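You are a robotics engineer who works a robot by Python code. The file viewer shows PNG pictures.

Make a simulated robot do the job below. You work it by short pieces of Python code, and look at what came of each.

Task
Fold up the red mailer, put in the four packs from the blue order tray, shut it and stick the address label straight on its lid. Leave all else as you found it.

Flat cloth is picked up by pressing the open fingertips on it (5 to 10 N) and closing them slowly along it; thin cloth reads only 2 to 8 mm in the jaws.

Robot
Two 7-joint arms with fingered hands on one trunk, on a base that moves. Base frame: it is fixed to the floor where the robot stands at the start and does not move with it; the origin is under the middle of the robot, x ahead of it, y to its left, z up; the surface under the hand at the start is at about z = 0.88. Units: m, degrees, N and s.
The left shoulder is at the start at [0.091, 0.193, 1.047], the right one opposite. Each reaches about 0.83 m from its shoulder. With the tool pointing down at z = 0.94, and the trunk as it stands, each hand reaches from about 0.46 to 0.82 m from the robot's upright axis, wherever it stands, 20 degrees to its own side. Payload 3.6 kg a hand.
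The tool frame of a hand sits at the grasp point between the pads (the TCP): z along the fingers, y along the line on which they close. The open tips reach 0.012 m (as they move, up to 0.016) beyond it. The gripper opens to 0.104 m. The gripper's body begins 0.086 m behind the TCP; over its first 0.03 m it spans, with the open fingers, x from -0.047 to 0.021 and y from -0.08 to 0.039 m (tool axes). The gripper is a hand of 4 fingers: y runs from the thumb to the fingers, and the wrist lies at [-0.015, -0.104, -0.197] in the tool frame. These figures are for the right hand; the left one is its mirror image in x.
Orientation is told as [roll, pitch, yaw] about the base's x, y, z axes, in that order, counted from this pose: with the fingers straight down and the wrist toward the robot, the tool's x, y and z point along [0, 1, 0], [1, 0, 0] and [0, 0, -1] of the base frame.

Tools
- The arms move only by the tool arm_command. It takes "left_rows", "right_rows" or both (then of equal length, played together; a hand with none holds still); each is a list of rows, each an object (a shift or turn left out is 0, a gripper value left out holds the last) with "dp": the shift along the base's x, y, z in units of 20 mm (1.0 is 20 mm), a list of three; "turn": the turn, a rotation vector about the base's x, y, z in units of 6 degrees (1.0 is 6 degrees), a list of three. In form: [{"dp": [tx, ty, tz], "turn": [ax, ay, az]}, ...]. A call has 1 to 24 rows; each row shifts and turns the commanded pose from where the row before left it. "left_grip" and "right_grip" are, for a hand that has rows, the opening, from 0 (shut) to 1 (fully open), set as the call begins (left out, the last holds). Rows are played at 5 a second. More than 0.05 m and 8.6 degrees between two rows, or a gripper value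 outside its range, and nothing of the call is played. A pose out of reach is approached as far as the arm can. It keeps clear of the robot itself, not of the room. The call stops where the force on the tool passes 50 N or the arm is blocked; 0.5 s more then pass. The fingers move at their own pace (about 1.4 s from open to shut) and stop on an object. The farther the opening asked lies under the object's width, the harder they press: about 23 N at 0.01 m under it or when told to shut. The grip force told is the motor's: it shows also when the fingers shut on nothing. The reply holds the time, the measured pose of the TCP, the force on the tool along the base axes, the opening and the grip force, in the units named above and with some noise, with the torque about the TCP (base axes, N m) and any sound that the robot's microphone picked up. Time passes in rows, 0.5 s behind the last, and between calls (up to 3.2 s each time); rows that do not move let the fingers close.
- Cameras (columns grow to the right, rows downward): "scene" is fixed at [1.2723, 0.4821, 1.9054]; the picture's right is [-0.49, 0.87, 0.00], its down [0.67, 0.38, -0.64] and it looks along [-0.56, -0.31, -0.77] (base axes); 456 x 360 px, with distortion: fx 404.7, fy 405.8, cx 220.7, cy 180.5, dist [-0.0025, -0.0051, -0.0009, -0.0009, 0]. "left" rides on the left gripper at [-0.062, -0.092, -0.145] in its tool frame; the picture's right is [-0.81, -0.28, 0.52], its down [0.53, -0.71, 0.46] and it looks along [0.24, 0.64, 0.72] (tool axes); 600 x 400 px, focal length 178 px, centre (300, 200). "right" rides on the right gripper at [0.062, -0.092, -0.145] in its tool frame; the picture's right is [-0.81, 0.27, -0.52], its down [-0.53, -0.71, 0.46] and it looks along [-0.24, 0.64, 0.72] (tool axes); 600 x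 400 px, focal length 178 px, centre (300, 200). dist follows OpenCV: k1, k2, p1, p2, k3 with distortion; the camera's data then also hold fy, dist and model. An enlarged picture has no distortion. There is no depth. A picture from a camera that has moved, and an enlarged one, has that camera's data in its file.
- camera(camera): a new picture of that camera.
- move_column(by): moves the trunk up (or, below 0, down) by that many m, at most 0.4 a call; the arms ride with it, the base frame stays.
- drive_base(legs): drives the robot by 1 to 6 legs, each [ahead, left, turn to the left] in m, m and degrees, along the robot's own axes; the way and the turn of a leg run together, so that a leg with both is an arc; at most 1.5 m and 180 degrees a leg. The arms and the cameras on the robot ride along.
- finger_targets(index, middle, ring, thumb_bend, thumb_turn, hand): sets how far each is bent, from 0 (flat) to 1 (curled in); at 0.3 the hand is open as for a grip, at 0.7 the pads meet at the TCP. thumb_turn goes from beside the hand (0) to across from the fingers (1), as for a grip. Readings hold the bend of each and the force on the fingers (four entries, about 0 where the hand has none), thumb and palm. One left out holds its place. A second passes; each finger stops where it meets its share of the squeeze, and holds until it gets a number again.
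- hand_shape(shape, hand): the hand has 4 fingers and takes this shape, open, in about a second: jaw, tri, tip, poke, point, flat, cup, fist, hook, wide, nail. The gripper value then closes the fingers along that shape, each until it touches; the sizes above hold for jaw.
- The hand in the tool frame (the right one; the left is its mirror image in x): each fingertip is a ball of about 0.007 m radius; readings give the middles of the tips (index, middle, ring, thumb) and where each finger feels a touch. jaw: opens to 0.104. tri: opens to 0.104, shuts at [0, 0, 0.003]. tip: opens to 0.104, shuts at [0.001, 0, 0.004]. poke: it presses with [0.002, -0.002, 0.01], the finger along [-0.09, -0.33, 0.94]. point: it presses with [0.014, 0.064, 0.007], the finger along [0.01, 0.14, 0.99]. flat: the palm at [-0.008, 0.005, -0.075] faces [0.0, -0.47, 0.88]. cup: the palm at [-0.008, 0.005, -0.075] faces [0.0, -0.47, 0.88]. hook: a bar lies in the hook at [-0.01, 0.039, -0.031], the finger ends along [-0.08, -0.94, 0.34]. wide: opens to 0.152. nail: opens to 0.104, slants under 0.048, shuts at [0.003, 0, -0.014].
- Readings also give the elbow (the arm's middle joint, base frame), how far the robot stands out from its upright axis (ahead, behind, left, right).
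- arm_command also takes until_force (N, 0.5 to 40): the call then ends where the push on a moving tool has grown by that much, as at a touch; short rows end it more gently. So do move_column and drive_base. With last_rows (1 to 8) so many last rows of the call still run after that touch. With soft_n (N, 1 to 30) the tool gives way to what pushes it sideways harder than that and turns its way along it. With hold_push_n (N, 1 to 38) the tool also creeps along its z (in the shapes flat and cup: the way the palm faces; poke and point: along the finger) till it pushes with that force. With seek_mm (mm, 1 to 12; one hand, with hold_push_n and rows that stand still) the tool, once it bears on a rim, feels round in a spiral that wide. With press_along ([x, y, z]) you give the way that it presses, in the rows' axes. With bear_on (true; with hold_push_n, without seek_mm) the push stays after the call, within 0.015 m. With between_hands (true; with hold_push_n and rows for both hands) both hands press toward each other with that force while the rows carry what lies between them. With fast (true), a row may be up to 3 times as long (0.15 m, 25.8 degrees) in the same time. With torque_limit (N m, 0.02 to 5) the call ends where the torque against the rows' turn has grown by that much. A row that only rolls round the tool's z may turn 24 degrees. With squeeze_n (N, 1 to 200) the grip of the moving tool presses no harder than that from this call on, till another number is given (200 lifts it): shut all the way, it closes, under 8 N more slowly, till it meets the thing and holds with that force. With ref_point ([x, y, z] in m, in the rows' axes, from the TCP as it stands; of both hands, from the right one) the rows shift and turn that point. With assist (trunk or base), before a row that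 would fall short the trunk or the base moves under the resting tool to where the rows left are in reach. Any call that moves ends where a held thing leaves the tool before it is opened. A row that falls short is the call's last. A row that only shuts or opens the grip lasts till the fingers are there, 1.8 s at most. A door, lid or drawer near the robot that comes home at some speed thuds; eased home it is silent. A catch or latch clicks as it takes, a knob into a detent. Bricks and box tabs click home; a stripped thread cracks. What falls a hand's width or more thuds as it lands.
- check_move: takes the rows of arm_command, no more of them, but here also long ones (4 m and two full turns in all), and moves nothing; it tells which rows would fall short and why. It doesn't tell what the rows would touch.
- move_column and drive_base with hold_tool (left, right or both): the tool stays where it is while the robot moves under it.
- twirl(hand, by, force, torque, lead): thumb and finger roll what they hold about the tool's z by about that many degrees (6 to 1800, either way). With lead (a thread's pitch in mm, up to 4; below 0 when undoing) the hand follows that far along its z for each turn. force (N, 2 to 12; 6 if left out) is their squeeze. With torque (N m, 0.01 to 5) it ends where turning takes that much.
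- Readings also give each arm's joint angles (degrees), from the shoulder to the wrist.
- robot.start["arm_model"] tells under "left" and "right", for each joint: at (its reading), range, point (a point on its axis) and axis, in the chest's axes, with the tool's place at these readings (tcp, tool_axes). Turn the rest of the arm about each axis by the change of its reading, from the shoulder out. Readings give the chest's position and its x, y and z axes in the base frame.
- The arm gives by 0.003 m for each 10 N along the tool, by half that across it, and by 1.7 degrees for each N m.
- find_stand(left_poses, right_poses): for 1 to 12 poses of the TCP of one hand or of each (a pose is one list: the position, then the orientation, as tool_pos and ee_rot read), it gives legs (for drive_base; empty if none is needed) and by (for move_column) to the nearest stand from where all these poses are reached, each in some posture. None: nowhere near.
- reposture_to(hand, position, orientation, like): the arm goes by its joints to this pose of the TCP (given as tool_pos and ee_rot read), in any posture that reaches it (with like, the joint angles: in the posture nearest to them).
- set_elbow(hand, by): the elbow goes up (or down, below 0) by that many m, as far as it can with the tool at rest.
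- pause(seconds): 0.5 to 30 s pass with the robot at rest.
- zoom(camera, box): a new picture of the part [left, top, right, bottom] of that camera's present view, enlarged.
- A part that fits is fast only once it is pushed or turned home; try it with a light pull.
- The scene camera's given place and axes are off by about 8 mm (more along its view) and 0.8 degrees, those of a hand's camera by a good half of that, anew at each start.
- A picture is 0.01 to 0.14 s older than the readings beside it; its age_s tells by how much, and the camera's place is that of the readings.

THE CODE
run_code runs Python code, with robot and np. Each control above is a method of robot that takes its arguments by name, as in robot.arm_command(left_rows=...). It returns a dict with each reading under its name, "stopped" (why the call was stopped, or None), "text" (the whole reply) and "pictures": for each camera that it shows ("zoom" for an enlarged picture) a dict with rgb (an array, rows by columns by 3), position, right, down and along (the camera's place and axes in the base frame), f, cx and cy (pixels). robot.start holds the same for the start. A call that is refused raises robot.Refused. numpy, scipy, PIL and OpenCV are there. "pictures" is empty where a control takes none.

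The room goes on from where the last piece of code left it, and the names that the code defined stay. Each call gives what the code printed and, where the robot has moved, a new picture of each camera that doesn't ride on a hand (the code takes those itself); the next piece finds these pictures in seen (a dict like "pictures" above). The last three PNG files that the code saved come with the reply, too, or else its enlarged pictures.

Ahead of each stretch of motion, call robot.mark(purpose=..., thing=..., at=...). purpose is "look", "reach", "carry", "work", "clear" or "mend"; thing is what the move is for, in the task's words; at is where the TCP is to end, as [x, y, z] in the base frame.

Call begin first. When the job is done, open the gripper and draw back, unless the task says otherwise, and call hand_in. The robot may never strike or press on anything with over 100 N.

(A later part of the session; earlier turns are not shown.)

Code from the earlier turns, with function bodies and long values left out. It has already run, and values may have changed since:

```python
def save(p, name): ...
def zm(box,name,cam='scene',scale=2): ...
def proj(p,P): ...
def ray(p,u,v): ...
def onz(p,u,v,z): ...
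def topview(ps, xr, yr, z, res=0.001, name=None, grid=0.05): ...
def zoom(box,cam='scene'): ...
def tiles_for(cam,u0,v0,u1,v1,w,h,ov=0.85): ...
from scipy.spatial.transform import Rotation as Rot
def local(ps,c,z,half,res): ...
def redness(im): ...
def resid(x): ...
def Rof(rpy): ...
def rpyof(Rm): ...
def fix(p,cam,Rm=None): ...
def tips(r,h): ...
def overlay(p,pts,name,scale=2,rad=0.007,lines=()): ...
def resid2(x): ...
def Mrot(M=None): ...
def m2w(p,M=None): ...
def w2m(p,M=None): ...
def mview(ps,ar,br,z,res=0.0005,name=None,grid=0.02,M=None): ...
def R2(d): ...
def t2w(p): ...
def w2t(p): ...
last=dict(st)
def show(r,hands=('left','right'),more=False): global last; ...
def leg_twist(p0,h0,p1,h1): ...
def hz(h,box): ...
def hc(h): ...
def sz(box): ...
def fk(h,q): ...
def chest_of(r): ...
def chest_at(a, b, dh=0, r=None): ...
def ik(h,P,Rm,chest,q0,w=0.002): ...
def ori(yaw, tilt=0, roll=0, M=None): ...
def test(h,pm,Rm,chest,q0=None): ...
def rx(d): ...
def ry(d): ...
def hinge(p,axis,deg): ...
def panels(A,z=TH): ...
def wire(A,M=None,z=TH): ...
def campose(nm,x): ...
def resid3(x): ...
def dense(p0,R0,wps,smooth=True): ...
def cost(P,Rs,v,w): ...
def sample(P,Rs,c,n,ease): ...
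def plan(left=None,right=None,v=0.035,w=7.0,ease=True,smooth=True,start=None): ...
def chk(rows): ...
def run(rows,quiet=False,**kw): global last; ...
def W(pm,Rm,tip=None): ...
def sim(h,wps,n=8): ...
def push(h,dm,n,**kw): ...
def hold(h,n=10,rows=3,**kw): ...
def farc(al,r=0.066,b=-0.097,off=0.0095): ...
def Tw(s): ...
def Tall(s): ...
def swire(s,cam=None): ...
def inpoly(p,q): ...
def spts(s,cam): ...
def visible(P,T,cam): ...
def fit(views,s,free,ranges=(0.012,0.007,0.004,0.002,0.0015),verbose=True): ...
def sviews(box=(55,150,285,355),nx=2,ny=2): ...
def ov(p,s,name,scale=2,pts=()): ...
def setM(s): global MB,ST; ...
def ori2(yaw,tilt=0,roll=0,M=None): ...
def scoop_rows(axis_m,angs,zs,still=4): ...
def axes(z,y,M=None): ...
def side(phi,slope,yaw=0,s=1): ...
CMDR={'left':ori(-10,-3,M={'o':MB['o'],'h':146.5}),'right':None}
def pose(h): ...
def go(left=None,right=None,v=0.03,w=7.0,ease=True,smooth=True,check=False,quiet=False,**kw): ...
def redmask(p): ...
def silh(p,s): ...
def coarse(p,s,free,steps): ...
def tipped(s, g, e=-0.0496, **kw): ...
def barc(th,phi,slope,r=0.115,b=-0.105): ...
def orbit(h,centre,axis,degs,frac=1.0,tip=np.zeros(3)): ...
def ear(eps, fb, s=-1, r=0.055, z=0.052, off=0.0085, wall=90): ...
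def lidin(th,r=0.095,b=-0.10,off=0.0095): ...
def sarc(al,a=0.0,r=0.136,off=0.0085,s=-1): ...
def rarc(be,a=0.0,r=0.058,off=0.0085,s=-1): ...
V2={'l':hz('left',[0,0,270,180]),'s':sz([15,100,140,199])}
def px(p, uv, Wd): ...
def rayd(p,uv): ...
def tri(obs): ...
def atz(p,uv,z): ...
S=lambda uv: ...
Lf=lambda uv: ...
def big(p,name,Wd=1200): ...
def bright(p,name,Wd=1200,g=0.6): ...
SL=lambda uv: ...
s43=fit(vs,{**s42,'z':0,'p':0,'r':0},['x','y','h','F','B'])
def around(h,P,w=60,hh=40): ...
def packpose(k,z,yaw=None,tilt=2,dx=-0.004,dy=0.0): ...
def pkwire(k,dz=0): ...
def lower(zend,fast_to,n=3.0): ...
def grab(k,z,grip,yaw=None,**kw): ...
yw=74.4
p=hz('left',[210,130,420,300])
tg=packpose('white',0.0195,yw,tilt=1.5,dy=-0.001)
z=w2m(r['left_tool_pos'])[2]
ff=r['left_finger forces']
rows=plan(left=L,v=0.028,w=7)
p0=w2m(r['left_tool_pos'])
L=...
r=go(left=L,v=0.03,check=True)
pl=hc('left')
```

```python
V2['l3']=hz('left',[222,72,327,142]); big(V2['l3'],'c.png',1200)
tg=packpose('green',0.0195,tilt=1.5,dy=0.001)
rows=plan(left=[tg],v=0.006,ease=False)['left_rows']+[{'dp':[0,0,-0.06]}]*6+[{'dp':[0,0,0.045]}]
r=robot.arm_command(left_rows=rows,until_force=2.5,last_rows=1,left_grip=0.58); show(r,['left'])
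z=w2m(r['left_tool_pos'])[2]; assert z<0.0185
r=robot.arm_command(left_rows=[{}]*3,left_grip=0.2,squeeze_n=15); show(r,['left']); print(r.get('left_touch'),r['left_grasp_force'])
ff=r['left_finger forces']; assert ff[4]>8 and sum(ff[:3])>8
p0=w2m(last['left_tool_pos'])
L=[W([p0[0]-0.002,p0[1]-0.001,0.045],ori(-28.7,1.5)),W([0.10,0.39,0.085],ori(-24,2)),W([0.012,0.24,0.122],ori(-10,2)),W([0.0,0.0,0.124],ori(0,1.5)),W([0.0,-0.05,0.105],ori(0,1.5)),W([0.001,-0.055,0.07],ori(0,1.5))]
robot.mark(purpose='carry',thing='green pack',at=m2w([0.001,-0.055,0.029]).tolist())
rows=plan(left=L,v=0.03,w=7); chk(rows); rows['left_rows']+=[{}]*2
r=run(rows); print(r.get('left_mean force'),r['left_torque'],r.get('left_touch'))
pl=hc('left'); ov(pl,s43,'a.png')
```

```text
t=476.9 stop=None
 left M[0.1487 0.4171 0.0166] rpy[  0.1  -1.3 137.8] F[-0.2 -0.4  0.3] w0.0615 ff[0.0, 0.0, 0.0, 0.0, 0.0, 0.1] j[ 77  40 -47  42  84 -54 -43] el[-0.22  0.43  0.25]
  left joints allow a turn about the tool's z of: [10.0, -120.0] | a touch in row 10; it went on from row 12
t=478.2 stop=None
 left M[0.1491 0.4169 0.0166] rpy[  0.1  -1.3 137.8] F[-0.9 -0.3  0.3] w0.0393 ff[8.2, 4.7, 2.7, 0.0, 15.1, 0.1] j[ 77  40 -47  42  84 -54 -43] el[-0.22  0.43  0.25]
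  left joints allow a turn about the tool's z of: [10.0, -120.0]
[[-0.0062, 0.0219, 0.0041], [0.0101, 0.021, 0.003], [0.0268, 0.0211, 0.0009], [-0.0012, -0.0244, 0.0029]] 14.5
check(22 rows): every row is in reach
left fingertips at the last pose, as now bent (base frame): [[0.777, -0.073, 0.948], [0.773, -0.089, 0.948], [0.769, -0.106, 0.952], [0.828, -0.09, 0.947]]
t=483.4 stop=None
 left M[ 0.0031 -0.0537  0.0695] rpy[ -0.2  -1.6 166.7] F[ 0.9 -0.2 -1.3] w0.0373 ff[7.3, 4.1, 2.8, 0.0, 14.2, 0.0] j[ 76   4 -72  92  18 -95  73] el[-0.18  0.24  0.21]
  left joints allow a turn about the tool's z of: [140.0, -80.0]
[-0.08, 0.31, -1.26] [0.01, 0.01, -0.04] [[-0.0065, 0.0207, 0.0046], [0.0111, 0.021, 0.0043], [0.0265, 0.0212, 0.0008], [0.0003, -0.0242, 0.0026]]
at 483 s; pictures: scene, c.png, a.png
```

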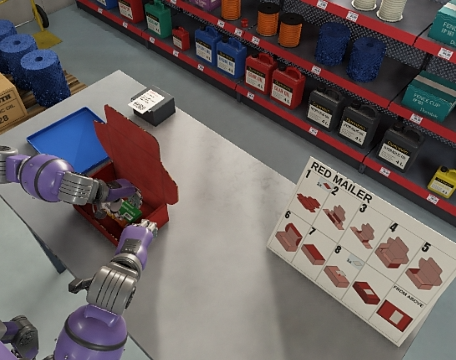

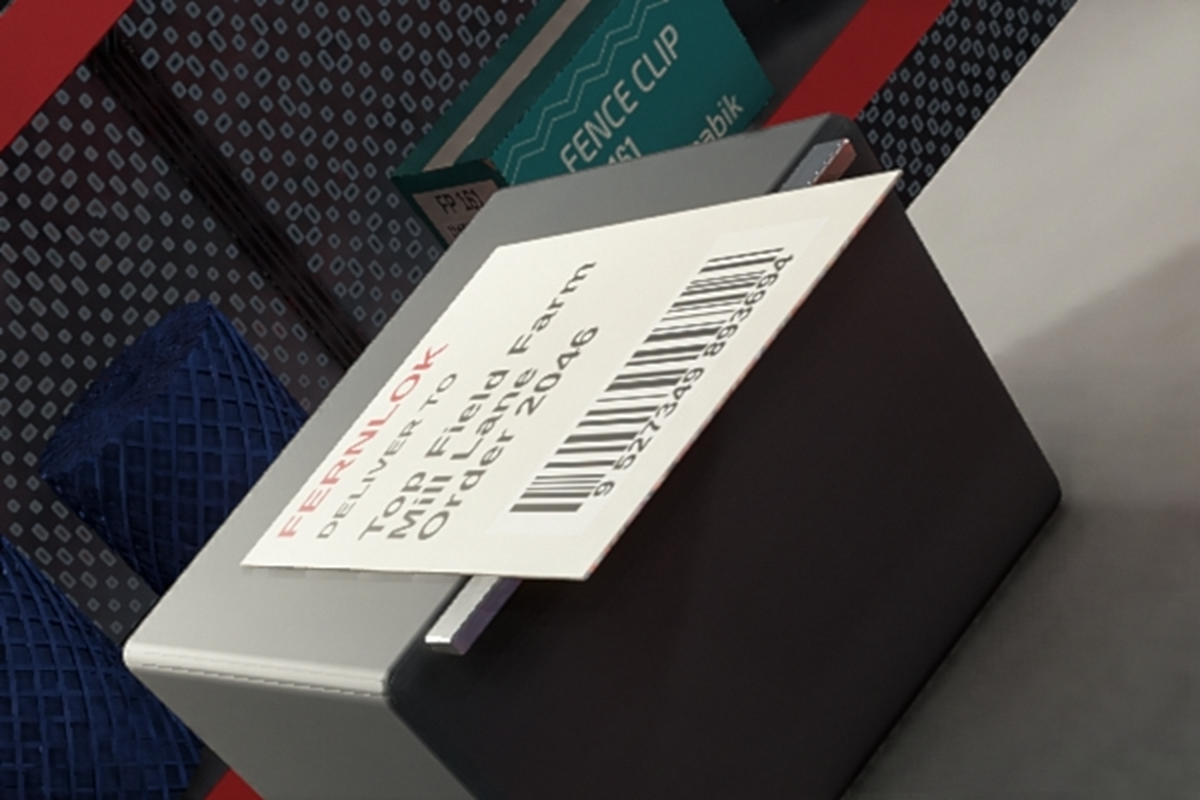

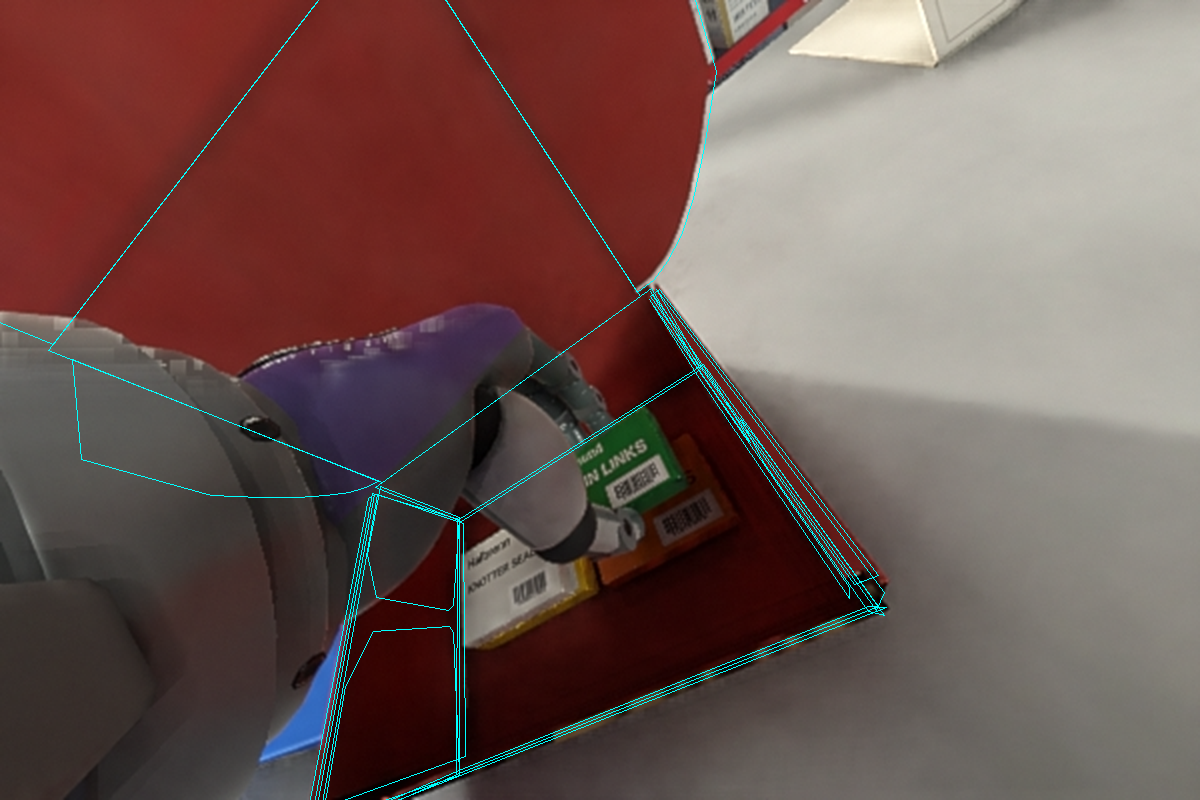

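```python
CMDR['left']=ori(0,1.5)
r=lower(0.023,0.033)
assert r['stopped'] and w2m(r['left_tool_pos'])[2]<0.033
robot.mark(purpose='clear',thing='green pack',at=m2w([0,-0.05,0.11]).tolist())
r=robot.arm_command(left_rows=[{}],left_grip=0.56); show(r,['left'])
vs=sviews([70,90,230,270])+[hc('right'),hc('left')]
s44=fit(vs,s43,['x','y','h','F','B','dL','dR']); s44=fit(vs,s44,['lid','tuck'],ranges=(0.004,0.002,0.0015)); setM(s44)
def hinge(B): return np.array([0.0823+0.0807*np.cos(np.radians(B)),0.0014+0.0807*np.sin(np.radians(B))])
uu=lambda x:np.array([-np.sin(np.radians(x)),np.cos(np.radians(x))])
def tuckp(lam,th,r=0.06,B=86,b=0.0,off=0.0):
    q=hinge(B)+0.16*uu(lam)+r*uu(lam+th)+off*uu(lam+th-90); return [q[0],b,q[1]]
lam0=s44['B']-90+s44['lid']; print(lam0,tuckp(lam0,s44['tuck'],0.0745,s44['B']))
TP=np.array([0,0,0.003])
p0=w2m(r['left_tool_pos']); g0=np.array(tuckp(lam0,s44['tuck'],0.0585,s44['B'],0.02))
L=[W([p0[0],p0[1],0.07],ori(0,2)),W([-0.005,-0.04,0.15],ori(0,8)),W([0.015,0.0,0.30],ori(0,20)),W([0.06,0.015,0.342],ori(0,22)),W(g0+[-0.004,0,0.036],ori(0,22),TP)]
fold=[W(tuckp(la,th,0.0585,B,0.02),ori(0,t),TP) for la,th,B,t in [(2,8,87.5,32),(2,22,88,42),(1,42,88,54),(0,62,88,65),(0,80,88,73),(0,96,88,80)]]
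chk(plan(left=L+[W(g0,ori(0,22),TP)]+fold)); sim('left',L+[W(g0,ori(0,22),TP)]+fold,10)
```

```text
t=486.6 stop=stopped in row 13 (left hand): the force on the tool changed by as much as was asked; the commanded pose now lies on the row's line, as far along as the tool got
 left M[ 0.0021 -0.0542  0.0298] rpy[ -0.2  -1.6 166.7] F[-1.   0.6  1. ] w0.0365 ff[7.5, 4.5, 2.0, 0.0, 14.3, 0.0] j[ 72   4 -74  89  14 -90  74] el[-0.19  0.24  0.19]
  left joints allow a turn about the tool's z of: [130.0, -70.0] | stopped in row 13 (left hand): the force on the tool changed by as much as was asked; the commanded pose now lies on the row's line, as far along as the tool got
t=487.7 stop=None
 left M[ 0.0022 -0.0541  0.0295] rpy[ -0.2  -1.6 166.7] F[ 1.2 -0.5 -0.4] w0.0575 ff[0.1, 0.0, 0.1, 0.1, 0.0, 0.1] j[ 72   4 -74  89  14 -90  74] el[-0.19  0.24  0.19]
  left joints allow a turn about the tool's z of: [130.0, -70.0]
fit: {'x': 0.79, 'y': -0.1381, 'h': 167.0, 'F': 86.3, 'B': 85.5, 'dL': 0.2, 'dR': 9.8}
  inliers {'F': '56/60', 'base': '9/20', 'dL': '43/57', 'dR': '60/84', 'eBL': '6/15', 'eBR': '1/1', 'eFL': '6/21', 'eFR': '0/1', 'iL': '16/28', 'iR': '15/16', 'oL': '8/19', 'oR': '31/47', 'tuck': '110/163'}
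fit: {'lid': 0.5, 'tuck': -0.1}
  inliers {'F': '56/60', 'base': '9/20', 'dL': '43/57', 'dR': '60/84', 'eBL': '7/14', 'eBR': '1/1', 'eFL': '6/21', 'eFR': '0/1', 'iL': '16/28', 'iR': '15/16', 'oL': '9/20', 'oR': '32/47', 'tuck': '111/163'}
-3.9680206780232563 [np.float64(0.10501650068099617), 0.0, np.float64(0.3157780446466587)]
check(22 rows): every row is in reach
left fingertips at the last pose, as now bent (base frame): [[0.754, -0.144, 1.152], [0.75, -0.16, 1.152], [0.75, -0.178, 1.153], [0.766, -0.152, 1.08]]
[ 0.002 -0.054  0.03 ] [ 72   4 -73  89  15 -90  74] 0.000 0.0 el [-0.19  0.24  0.19] wr [-0.11 -0.04  0.22]
[ 0.    -0.052  0.095] [ 77   4 -70  96  17 -99  73] 0.000 0.0 el [-0.18  0.24  0.21] wr [-0.12 -0.04  0.29]
[-0.005 -0.038  0.161] [  81    5  -68  105   17 -106   73] 0.000 0.0 el [-0.16  0.25  0.24] wr [-0.14 -0.02  0.34]
[ 0.    -0.021  0.229] [  87    7  -64  110   19 -111   70] 0.000 0.0 el [-0.15  0.25  0.27] wr [-0.15 -0.01  0.4 ]
[ 0.012 -0.003  0.291] [  93    8  -60  111   20 -113   67] 0.000 0.0 el [-0.14  0.26  0.3 ] wr [-0.15  0.01  0.44]
[0.054 0.014 0.341] [  98   10  -56  104   22 -108   61] 0.000 0.0 el [-0.14  0.27  0.33] wr [-0.12  0.03  0.49]
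[0.102 0.02  0.316] [ 96  11 -58  96  20 -98  59] 0.000 0.0 el [-0.14  0.28  0.32] wr [-0.07  0.03  0.46]
[0.065 0.02  0.302] [  91   15  -64  112    7 -100   67] 0.000 0.0 el [-0.15  0.3   0.29] wr [-0.13  0.03  0.41]
[0.045 0.02  0.292] [ 88  18 -75 120 -13 -99  74] 0.000 0.0 el [-0.16  0.31  0.27] wr [-0.17  0.03  0.34]
[0.031 0.02  0.271] [ 84  20 -87 120 -37 -98  82] 0.000 0.0 el [-0.17  0.32  0.24] wr [-0.19  0.03  0.26]
[0.024 0.02  0.236] [ 80  19 -99 110 -59 -99  93] 0.000 0.0 el [-0.18  0.32  0.22] wr [-0.19  0.03  0.17]
at 488 s; pictures: scene, 854_zoom.png, 855_zoom.png, 856_zoom.png
```

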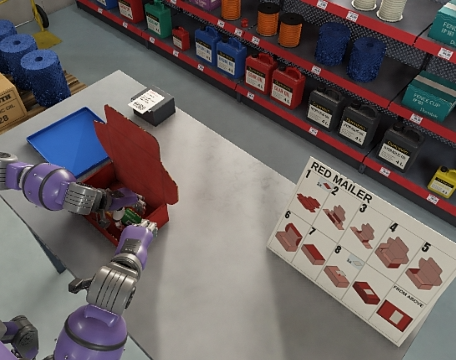

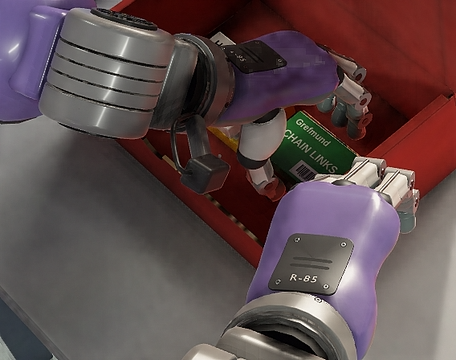

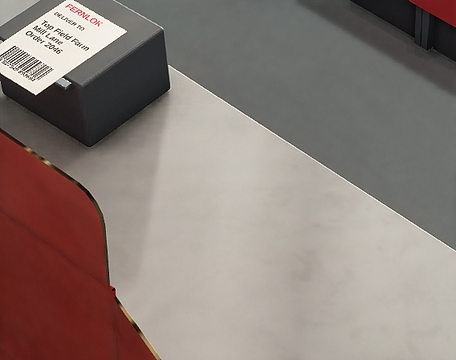

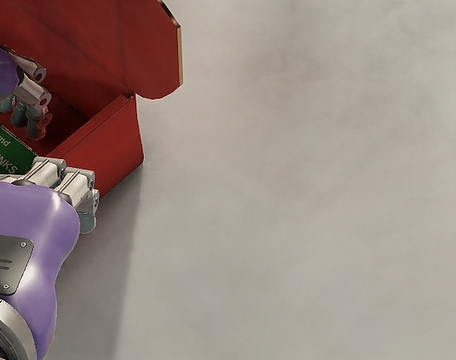

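```python
robot.mark(purpose='reach',thing='tuck flap of the red mailer',at=W(g0,ori(0,22),TP)[0].tolist())
r=go(left=L,v=0.03,check=True)
pl=hc('left'); pr=hc('right')
s45=fit(sviews([70,90,230,270])+[pr,pl],s44,['x','y','h','F','B','dL','dR'])
ov(pl,s45,'a.png'); ov(sz([60,80,250,260]),s45,'b.png'); ov(pr,s45,'c.png')
print(w2m(tips(r,'left')).round(4))
```

```text
t=490.9 stop=None
 left M[0.0989 0.0191 0.3408] rpy[  0.1 -21.7 167. ] F[0.  0.  0.2] w0.0574 ff[0.0, 0.0, 0.0, 0.1, 0.0, 0.1] j[112  16 -73  95  37 -93  71] el[-0.14  0.3   0.4 ]
  left joints allow a turn about the tool's z of: [130.0, -90.0]
Traceback (most recent call last):
  File "code35", line 26, in fit
    cam=np.asarray(p['position']); P,D,N,T=spts(s,cam); uv,z=proj(p,P); H_,W_=im.shape[:2]
                                           ~~~~^^^^^^^
  File "code35", line 6, in spts
    T=Tall(s); P=np.zeros_like(SQ); D=np.zeros_like(SQ); N=np.zeros_like(SQ)
  File "code34", line 27, in Tall
    T=panels({k:s[k] for k in ANG0})[1]; B=Tw(s); return {k:B@t for k,t in T.items()}
      ~~~~~~^^^^^^^^^^^^^^^^^^^^^^^^
  File "code22", line 13, in panels
    T['F']=hinge([-.0813,0,HZ],[0,1,0],A['F']); P['F']=[(-.0813,-.1228),(-.1615,-.1228),(-.1615,.1228),(-.0813,.1228)]
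           ~~~~~^^^^^^^^^^^^^^^^^^^^^^^^^^^^^^
TypeError: hinge() takes 1 positional argument but 3 were given
at 491 s; pictures: scene, 866_zoom.png, 867_zoom.png, 868_zoom.png
```

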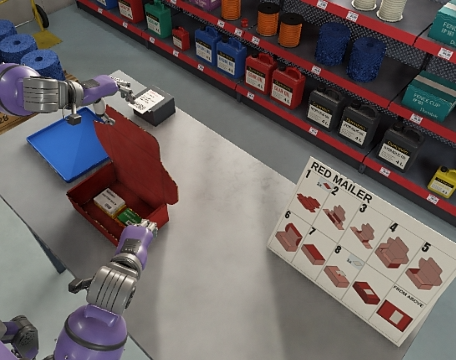

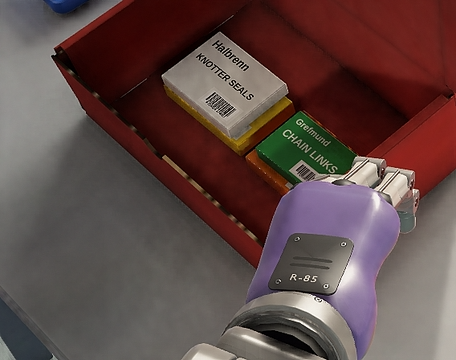

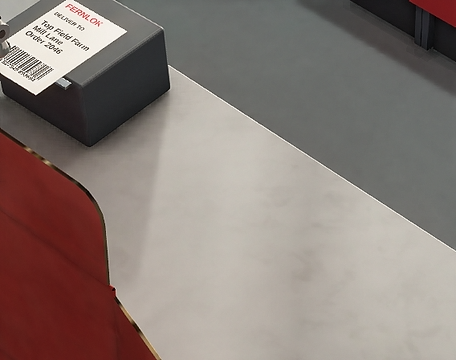

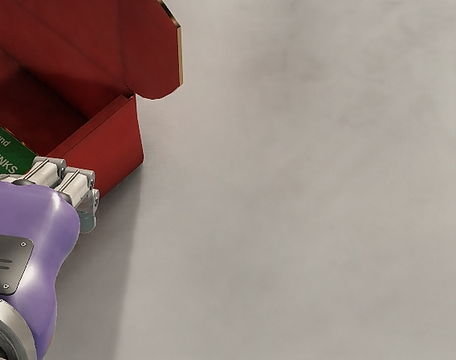

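```python
lidh=hinge
def hinge(p,ax,deg):
    T=np.eye(4); Rm=Rot.from_rotvec(np.asarray(ax,float)*np.radians(deg)).as_matrix(); T[:3,:3]=Rm; T[:3,3]=np.asarray(p)-Rm@np.asarray(p); return T
def tuckp(lam,th,r=0.06,B=86,b=0.0,off=0.0):
    q=lidh(B)+0.16*uu(lam)+r*uu(lam+th)+off*uu(lam+th-90); return [q[0],b,q[1]]
pl=hc('left'); pr=hc('right')
s45=fit(sviews([70,90,230,270])+[pr,pl],s44,['x','y','h','F','B','dL','dR'])
ov(pl,s45,'a.png'); ov(sz([60,80,250,260]),s45,'b.png'); ov(pr,s45,'c.png')
print(w2m(tips(last,'left')).round(4))
```

```text
fit: {'x': 0.7899, 'y': -0.1384, 'h': 166.8, 'F': 86.0, 'B': 85.4, 'dL': -0.4, 'dR': 9.3}
  inliers {'F': '71/86', 'base': '7/16', 'dL': '67/125', 'dR': '73/113', 'eBL': '10/31', 'eBR': '8/12', 'eFL': '3/15', 'eFR': '1/1', 'iL': '54/80', 'iR': '2/17', 'oL': '21/40', 'oR': '31/49', 'tuck': '111/208'}
[[0.134  0.0134 0.3499]
 [0.1337 0.0304 0.35  ]
 [0.1316 0.0472 0.3544]
 [0.0647 0.0192 0.3242]]
at 491 s; pictures: a.png, b.png, c.png
```

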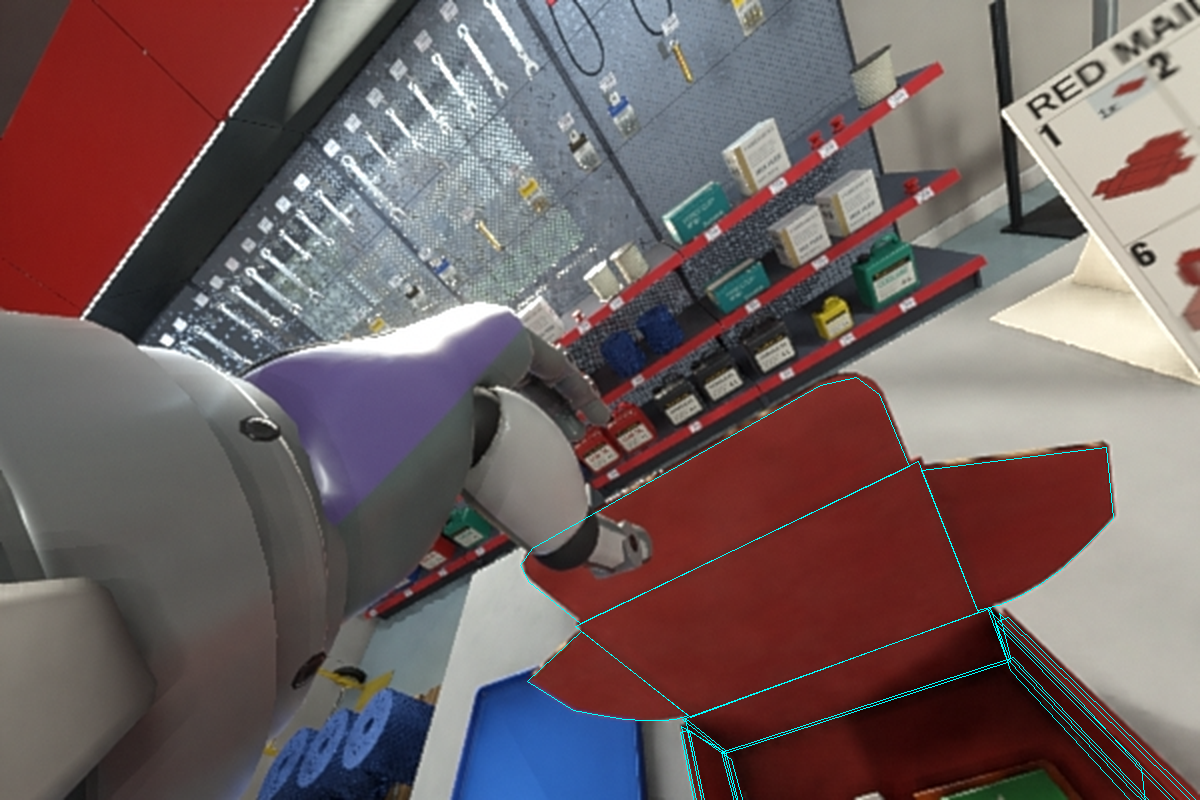

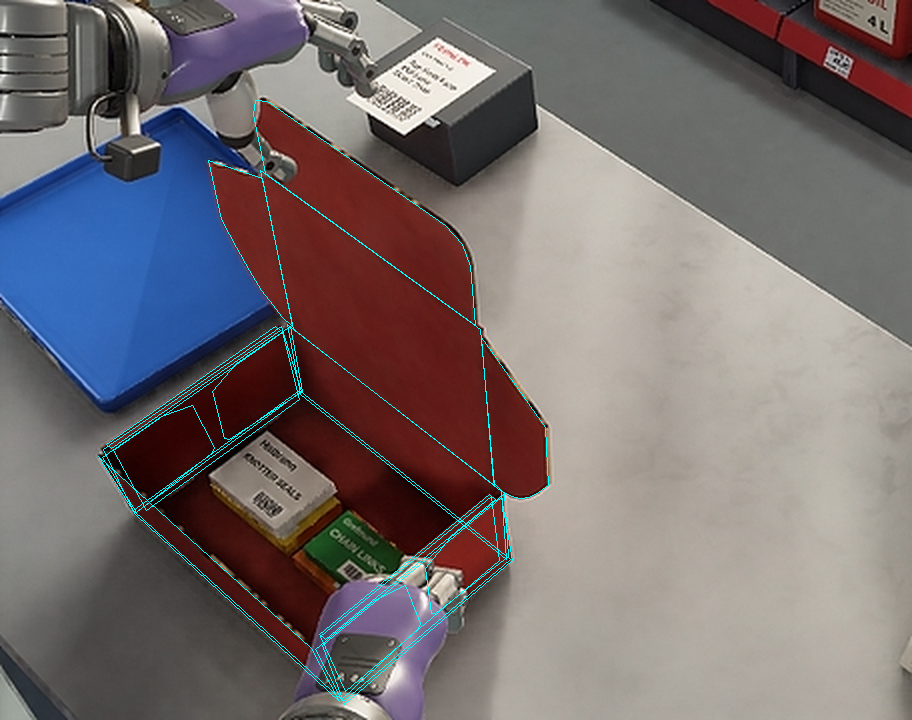

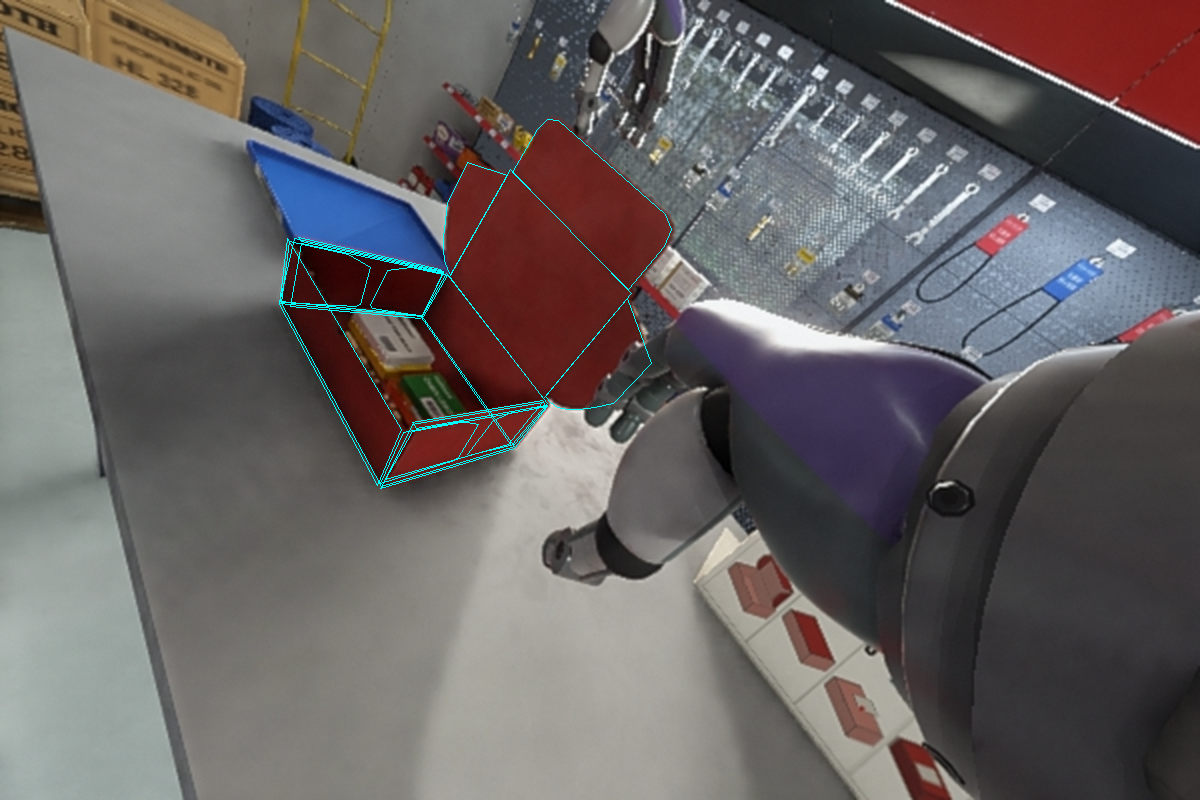

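```python
setM(s45)
r=go(left=[W(g0,ori(0,22),TP)],v=0.012,check=True,left_grip=0.28,until_force=4)
assert not r['stopped']
r=robot.arm_command(left_rows=[{}]*3,left_grip=0.0,squeeze_n=12); show(r,['left']); print(r.get('left_touch'),r['left_grasp_force'],r['left_fingertips'])
pr=hz('right',[230,20,380,120]); ov(pr,s45,'c.png')
```

```text
t=493.0 stop=None
 left M[0.1013 0.0193 0.3009] rpy[  0.  -21.9 167.1] F[ 0.5  0.2 -0.6] w0.0293 ff[0.0, 0.0, 0.0, 0.0, 0.0, 0.0] j[109  17 -76  97  33 -90  74] el[-0.14  0.3   0.37]
  left joints allow a turn about the tool's z of: [140.0, -100.0]
t=495.7 stop=None
 left M[0.1017 0.0194 0.3012] rpy[  0.1 -22.3 166.7] F[-1.3 -0.9  0.3] w0.0026 ff[4.8, 2.9, 2.5, 0.0, 10.7, 0.0] j[109  17 -76  97  33 -90  74] el[-0.14  0.31  0.38]
  left joints allow a turn about the tool's z of: [140.0, -100.0]
[[-0.0048, 0.0003, 0.0016], [0.0116, 0.0, 0.0014], [0.0273, 0.0008, -0.0024], [-0.0003, -0.0053, 0.0041]] 11.6 [[-0.0047, 0.0045, 0.003], [0.011, 0.0048, 0.0023], [0.0279, 0.006, 0.0002], [0.0005, -0.0102, 0.0014]]
at 496 s; pictures: scene, c.png
```

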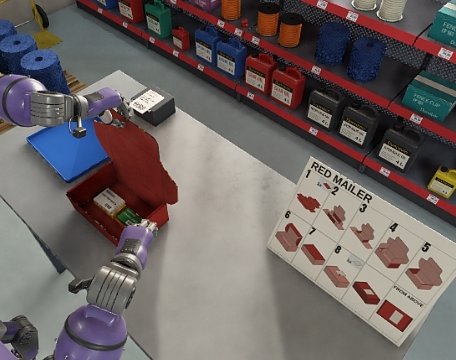

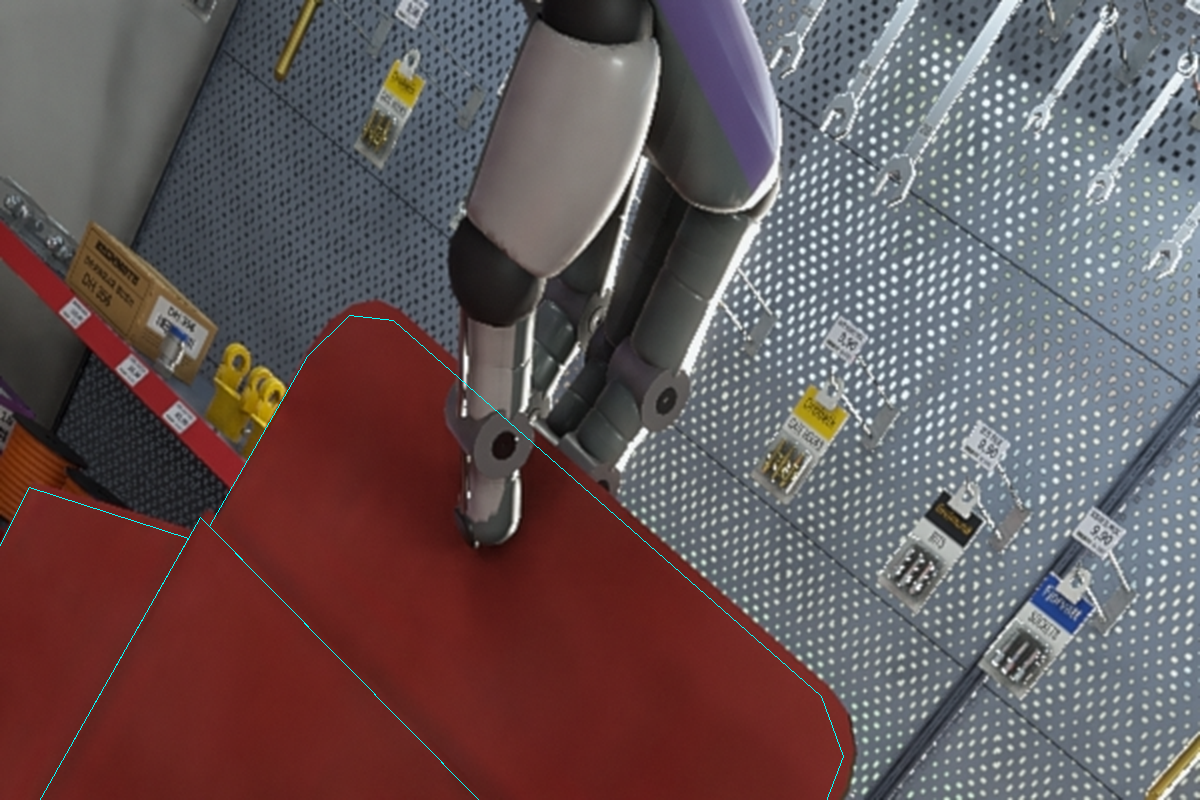

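```python
TP=np.array([0,-0.0027,0.0025]); pc=w2m(np.asarray(r['left_tool_pos'])+Rof(r['left_ee_rot'])@TP); rr=np.linalg.norm(pc[[0,2]]-np.array(tuckp(lam0,0,0,s45['B']))[[0,2]]); print(pc,rr)
fold=[W(tuckp(la,th,rr,B,pc[1]),ori(0,t),TP) for la,th,B,t in [(1,10,87,33),(2,24,87.5,44),(1,43,87.5,55),(0,62,87.5,65),(0,80,87.5,73),(0,96,87.5,80)]]
robot.mark(purpose='work',thing='tuck flap of the red mailer',at=fold[-1][0].tolist())
r=go(left=fold,v=0.015,w=4,check=True,until_force=10)
pl=hc('left'); pr=hc('right')
s46=fit(sviews([70,90,230,270])+[pr,pl],{**s45,'B':87.5,'lid':2.5,'tuck':96},['x','y','h','lid','tuck'])
ov(pl,s46,'a.png'); ov(sz([60,80,250,260]),s46,'b.png'); ov(hz('right',[120,30,380,250]),s46,'c.png')
```

```text
[0.1001801  0.0194169  0.29788844] 0.05642792729744914
t=499.1 stop=stopped in row 11 (left hand): the force on the tool changed by as much as was asked; the commanded pose now lies on the row's line, as far along as the tool got
 left M[0.043  0.0193 0.2933] rpy[ -0.3 -54.6 166.7] F[0.5 0.7 2.3] w0.0025 ff[6.4, 4.7, 3.5, 0.0, 13.9, 0.1] j[ 104   20  -95  121   -8 -103   93] el[-0.14  0.33  0.34]
  left joints allow a turn about the tool's z of: [110.0, -80.0] | stopped in row 11 (left hand): the force on the tool changed by as much as was asked; the commanded pose now lies on the row's line, as far along as the tool got
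fit: {'x': 0.7884, 'y': -0.1388, 'h': 167.1, 'lid': 8.2, 'tuck': 81.0}
  inliers {'F': '78/85', 'base': '11/17', 'dL': '14/52', 'dR': '39/68', 'eBL': '9/25', 'eBR': '1/1', 'eFL': '4/20', 'eFR': '1/1', 'iL': '41/58', 'iR': '3/3', 'oL': '20/34', 'oR': '33/48', 'tuck': '26/43'}
at 499 s; pictures: scene, a.png, b.png, c.png
```

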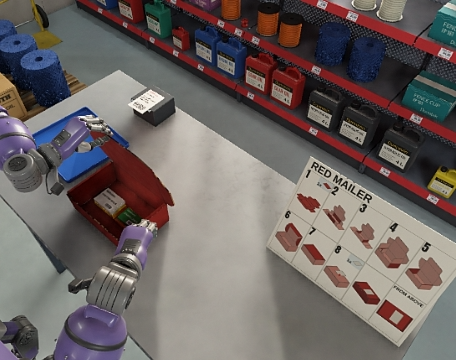

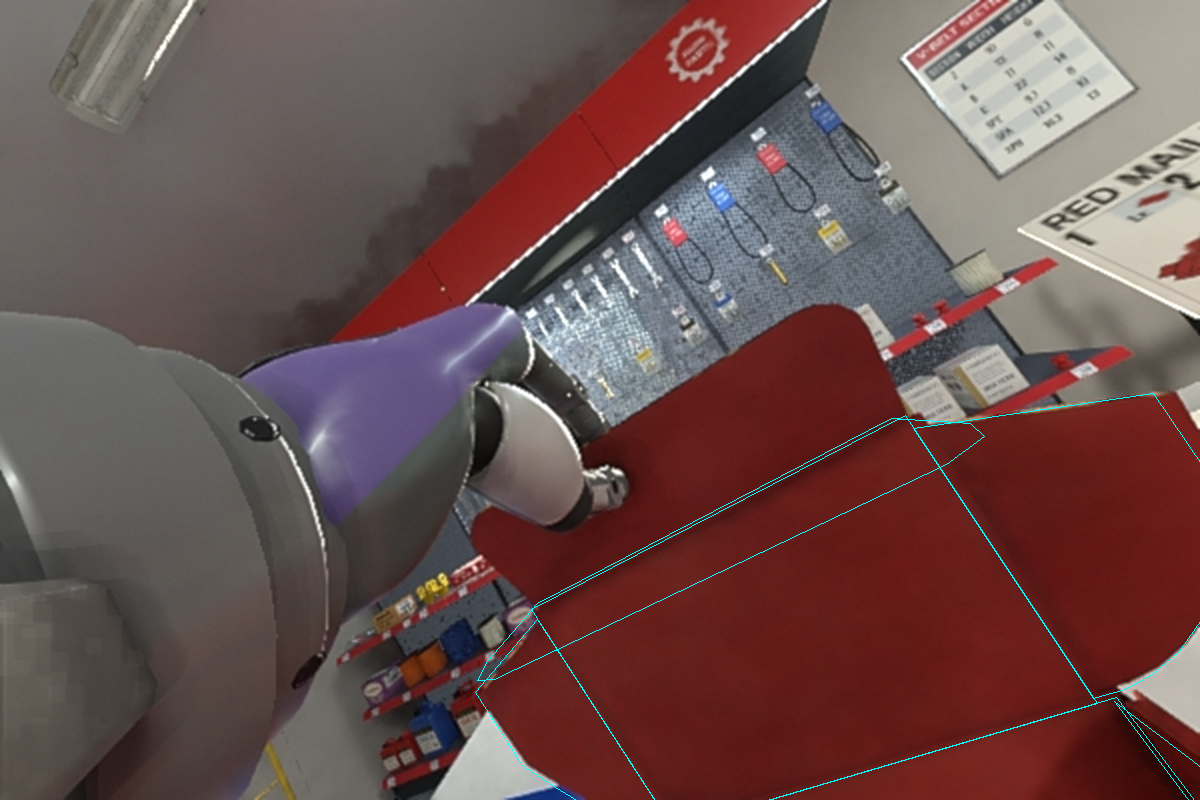

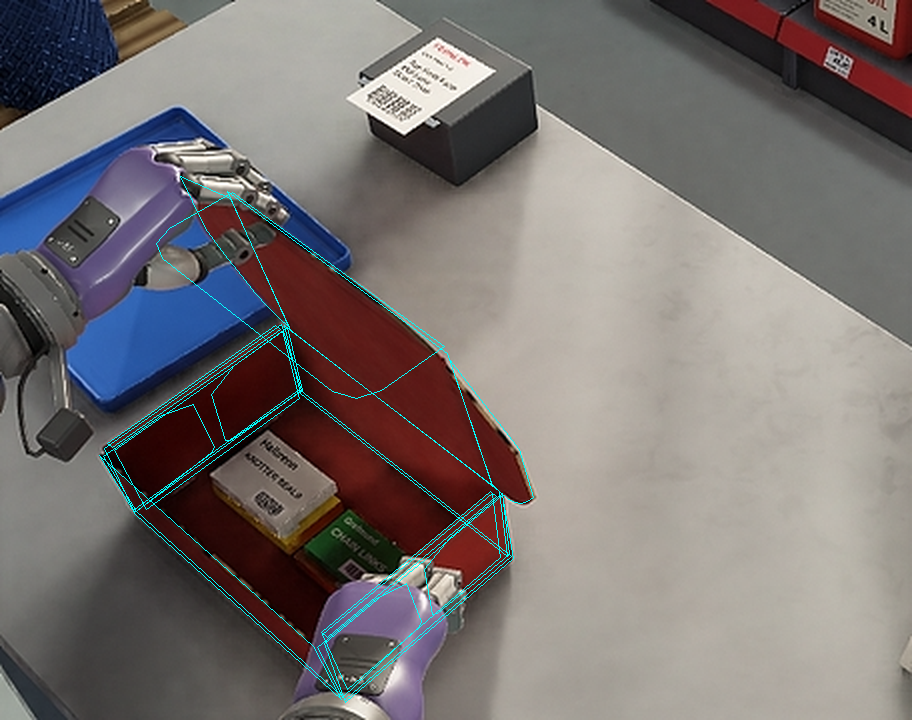

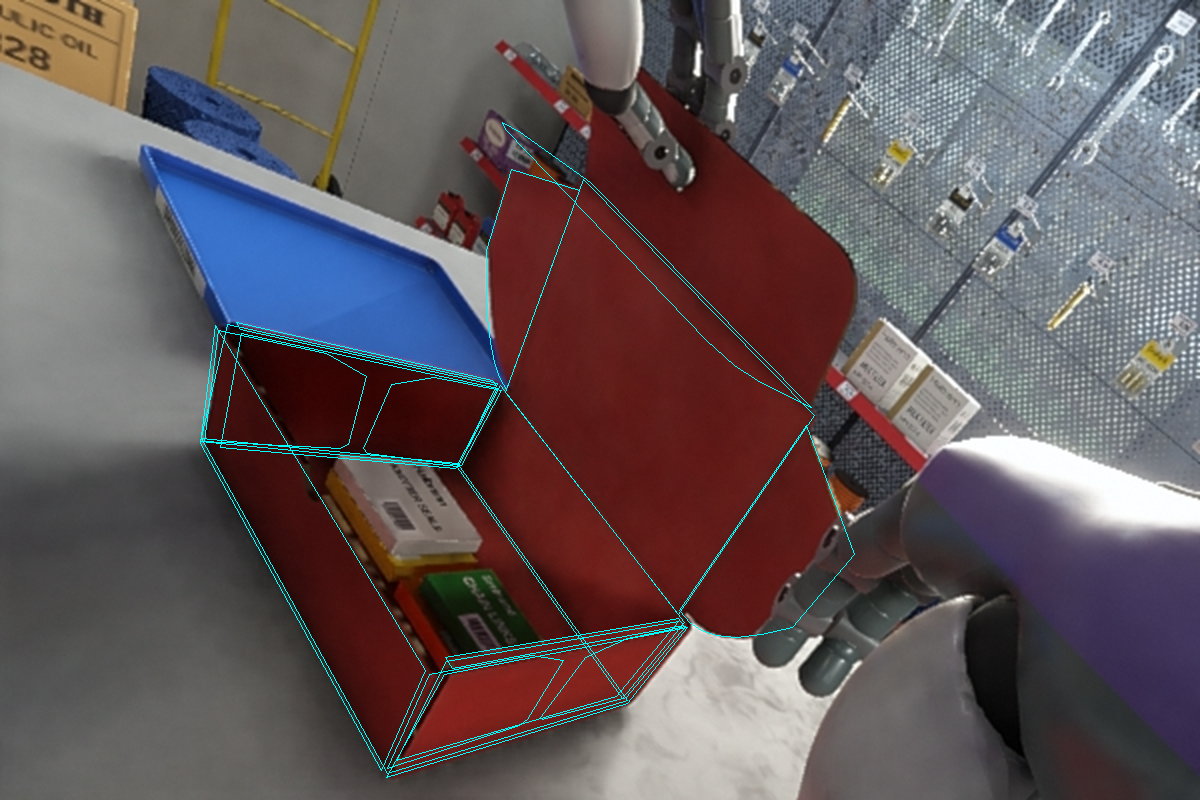

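```python
pc=w2m(np.asarray(r['left_tool_pos'])+Rof(r['left_ee_rot'])@TP)
g=fit(sviews([70,90,230,270])+[pr,pl],{**s46,'tuck':22},['x','y','h','lid','tuck']); print(pc)
setM({**s45,'x':g['x'],'y':g['y'],'h':g['h']})
fold=[W(tuckp(la,th,rr,B,pc[1]),ori(0,t),TP) for la,th,B,t in [(6,33,88,58),(5,48,88,65),(3,64,88,71),(1,80,87.5,76),(0,96,87.5,81)]]
print([w2m(w_[0]).round(3) for w_ in fold])
r=go(left=fold,v=0.01,w=4,check=True,until_force=16)
pl=hc('left'); pr=hc('right')
s46=fit(sviews([70,90,230,270])+[pr,pl],{**g,'B':87.5,'lid':2.5,'tuck':96},['x','y','h','lid','tuck'])
ov(pl,s46,'a.png'); ov(sz([60,80,250,260]),s46,'b.png'); ov(hz('right',[120,30,380,250]),s46,'c.png')
```

```text
fit: {'x': 0.7887, 'y': -0.1384, 'h': 167.0, 'lid': 10.0, 'tuck': 13.5}
  inliers {'F': '76/85', 'base': '7/17', 'dL': '34/78', 'dR': '61/95', 'eBL': '10/25', 'eBR': '2/2', 'eFL': '5/18', 'eFR': '1/1', 'iL': '44/64', 'iR': '1/1', 'oL': '22/42', 'oR': '34/48', 'tuck': '85/118'}
[0.04347746 0.01927803 0.28967697]
[array([0.032, 0.019, 0.289]), array([0.025, 0.019, 0.279]), array([0.023, 0.019, 0.267]), array([0.026, 0.019, 0.254]), array([0.028, 0.019, 0.239])]
t=502.2 stop=None
 left M[0.0274 0.0217 0.2384] rpy[ -1.7 -81.1 168.9] F[-0.6 -1.4  4.9] w0.0021 ff[5.5, 6.1, 1.9, 0.0, 8.6, 0.0] j[  90   17 -109  109  -52 -106  100] el[-0.16  0.31  0.26]
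  left joints allow a turn about the tool's z of: [230.0, -130.0]
fit: {'x': 0.7891, 'y': -0.1377, 'h': 167.1, 'lid': 3.6, 'tuck': 92.8}
  inliers {'F': '66/69', 'base': '4/15', 'dL': '40/75', 'dR': '63/95', 'eBL': '6/23', 'eBR': '0/1', 'eFL': '2/9', 'eFR': '1/1', 'iL': '37/54', 'oL': '17/35', 'oR': '32/46', 'tuck': '140/176'}
at 502 s; pictures: scene, a.png, b.png, c.png
```

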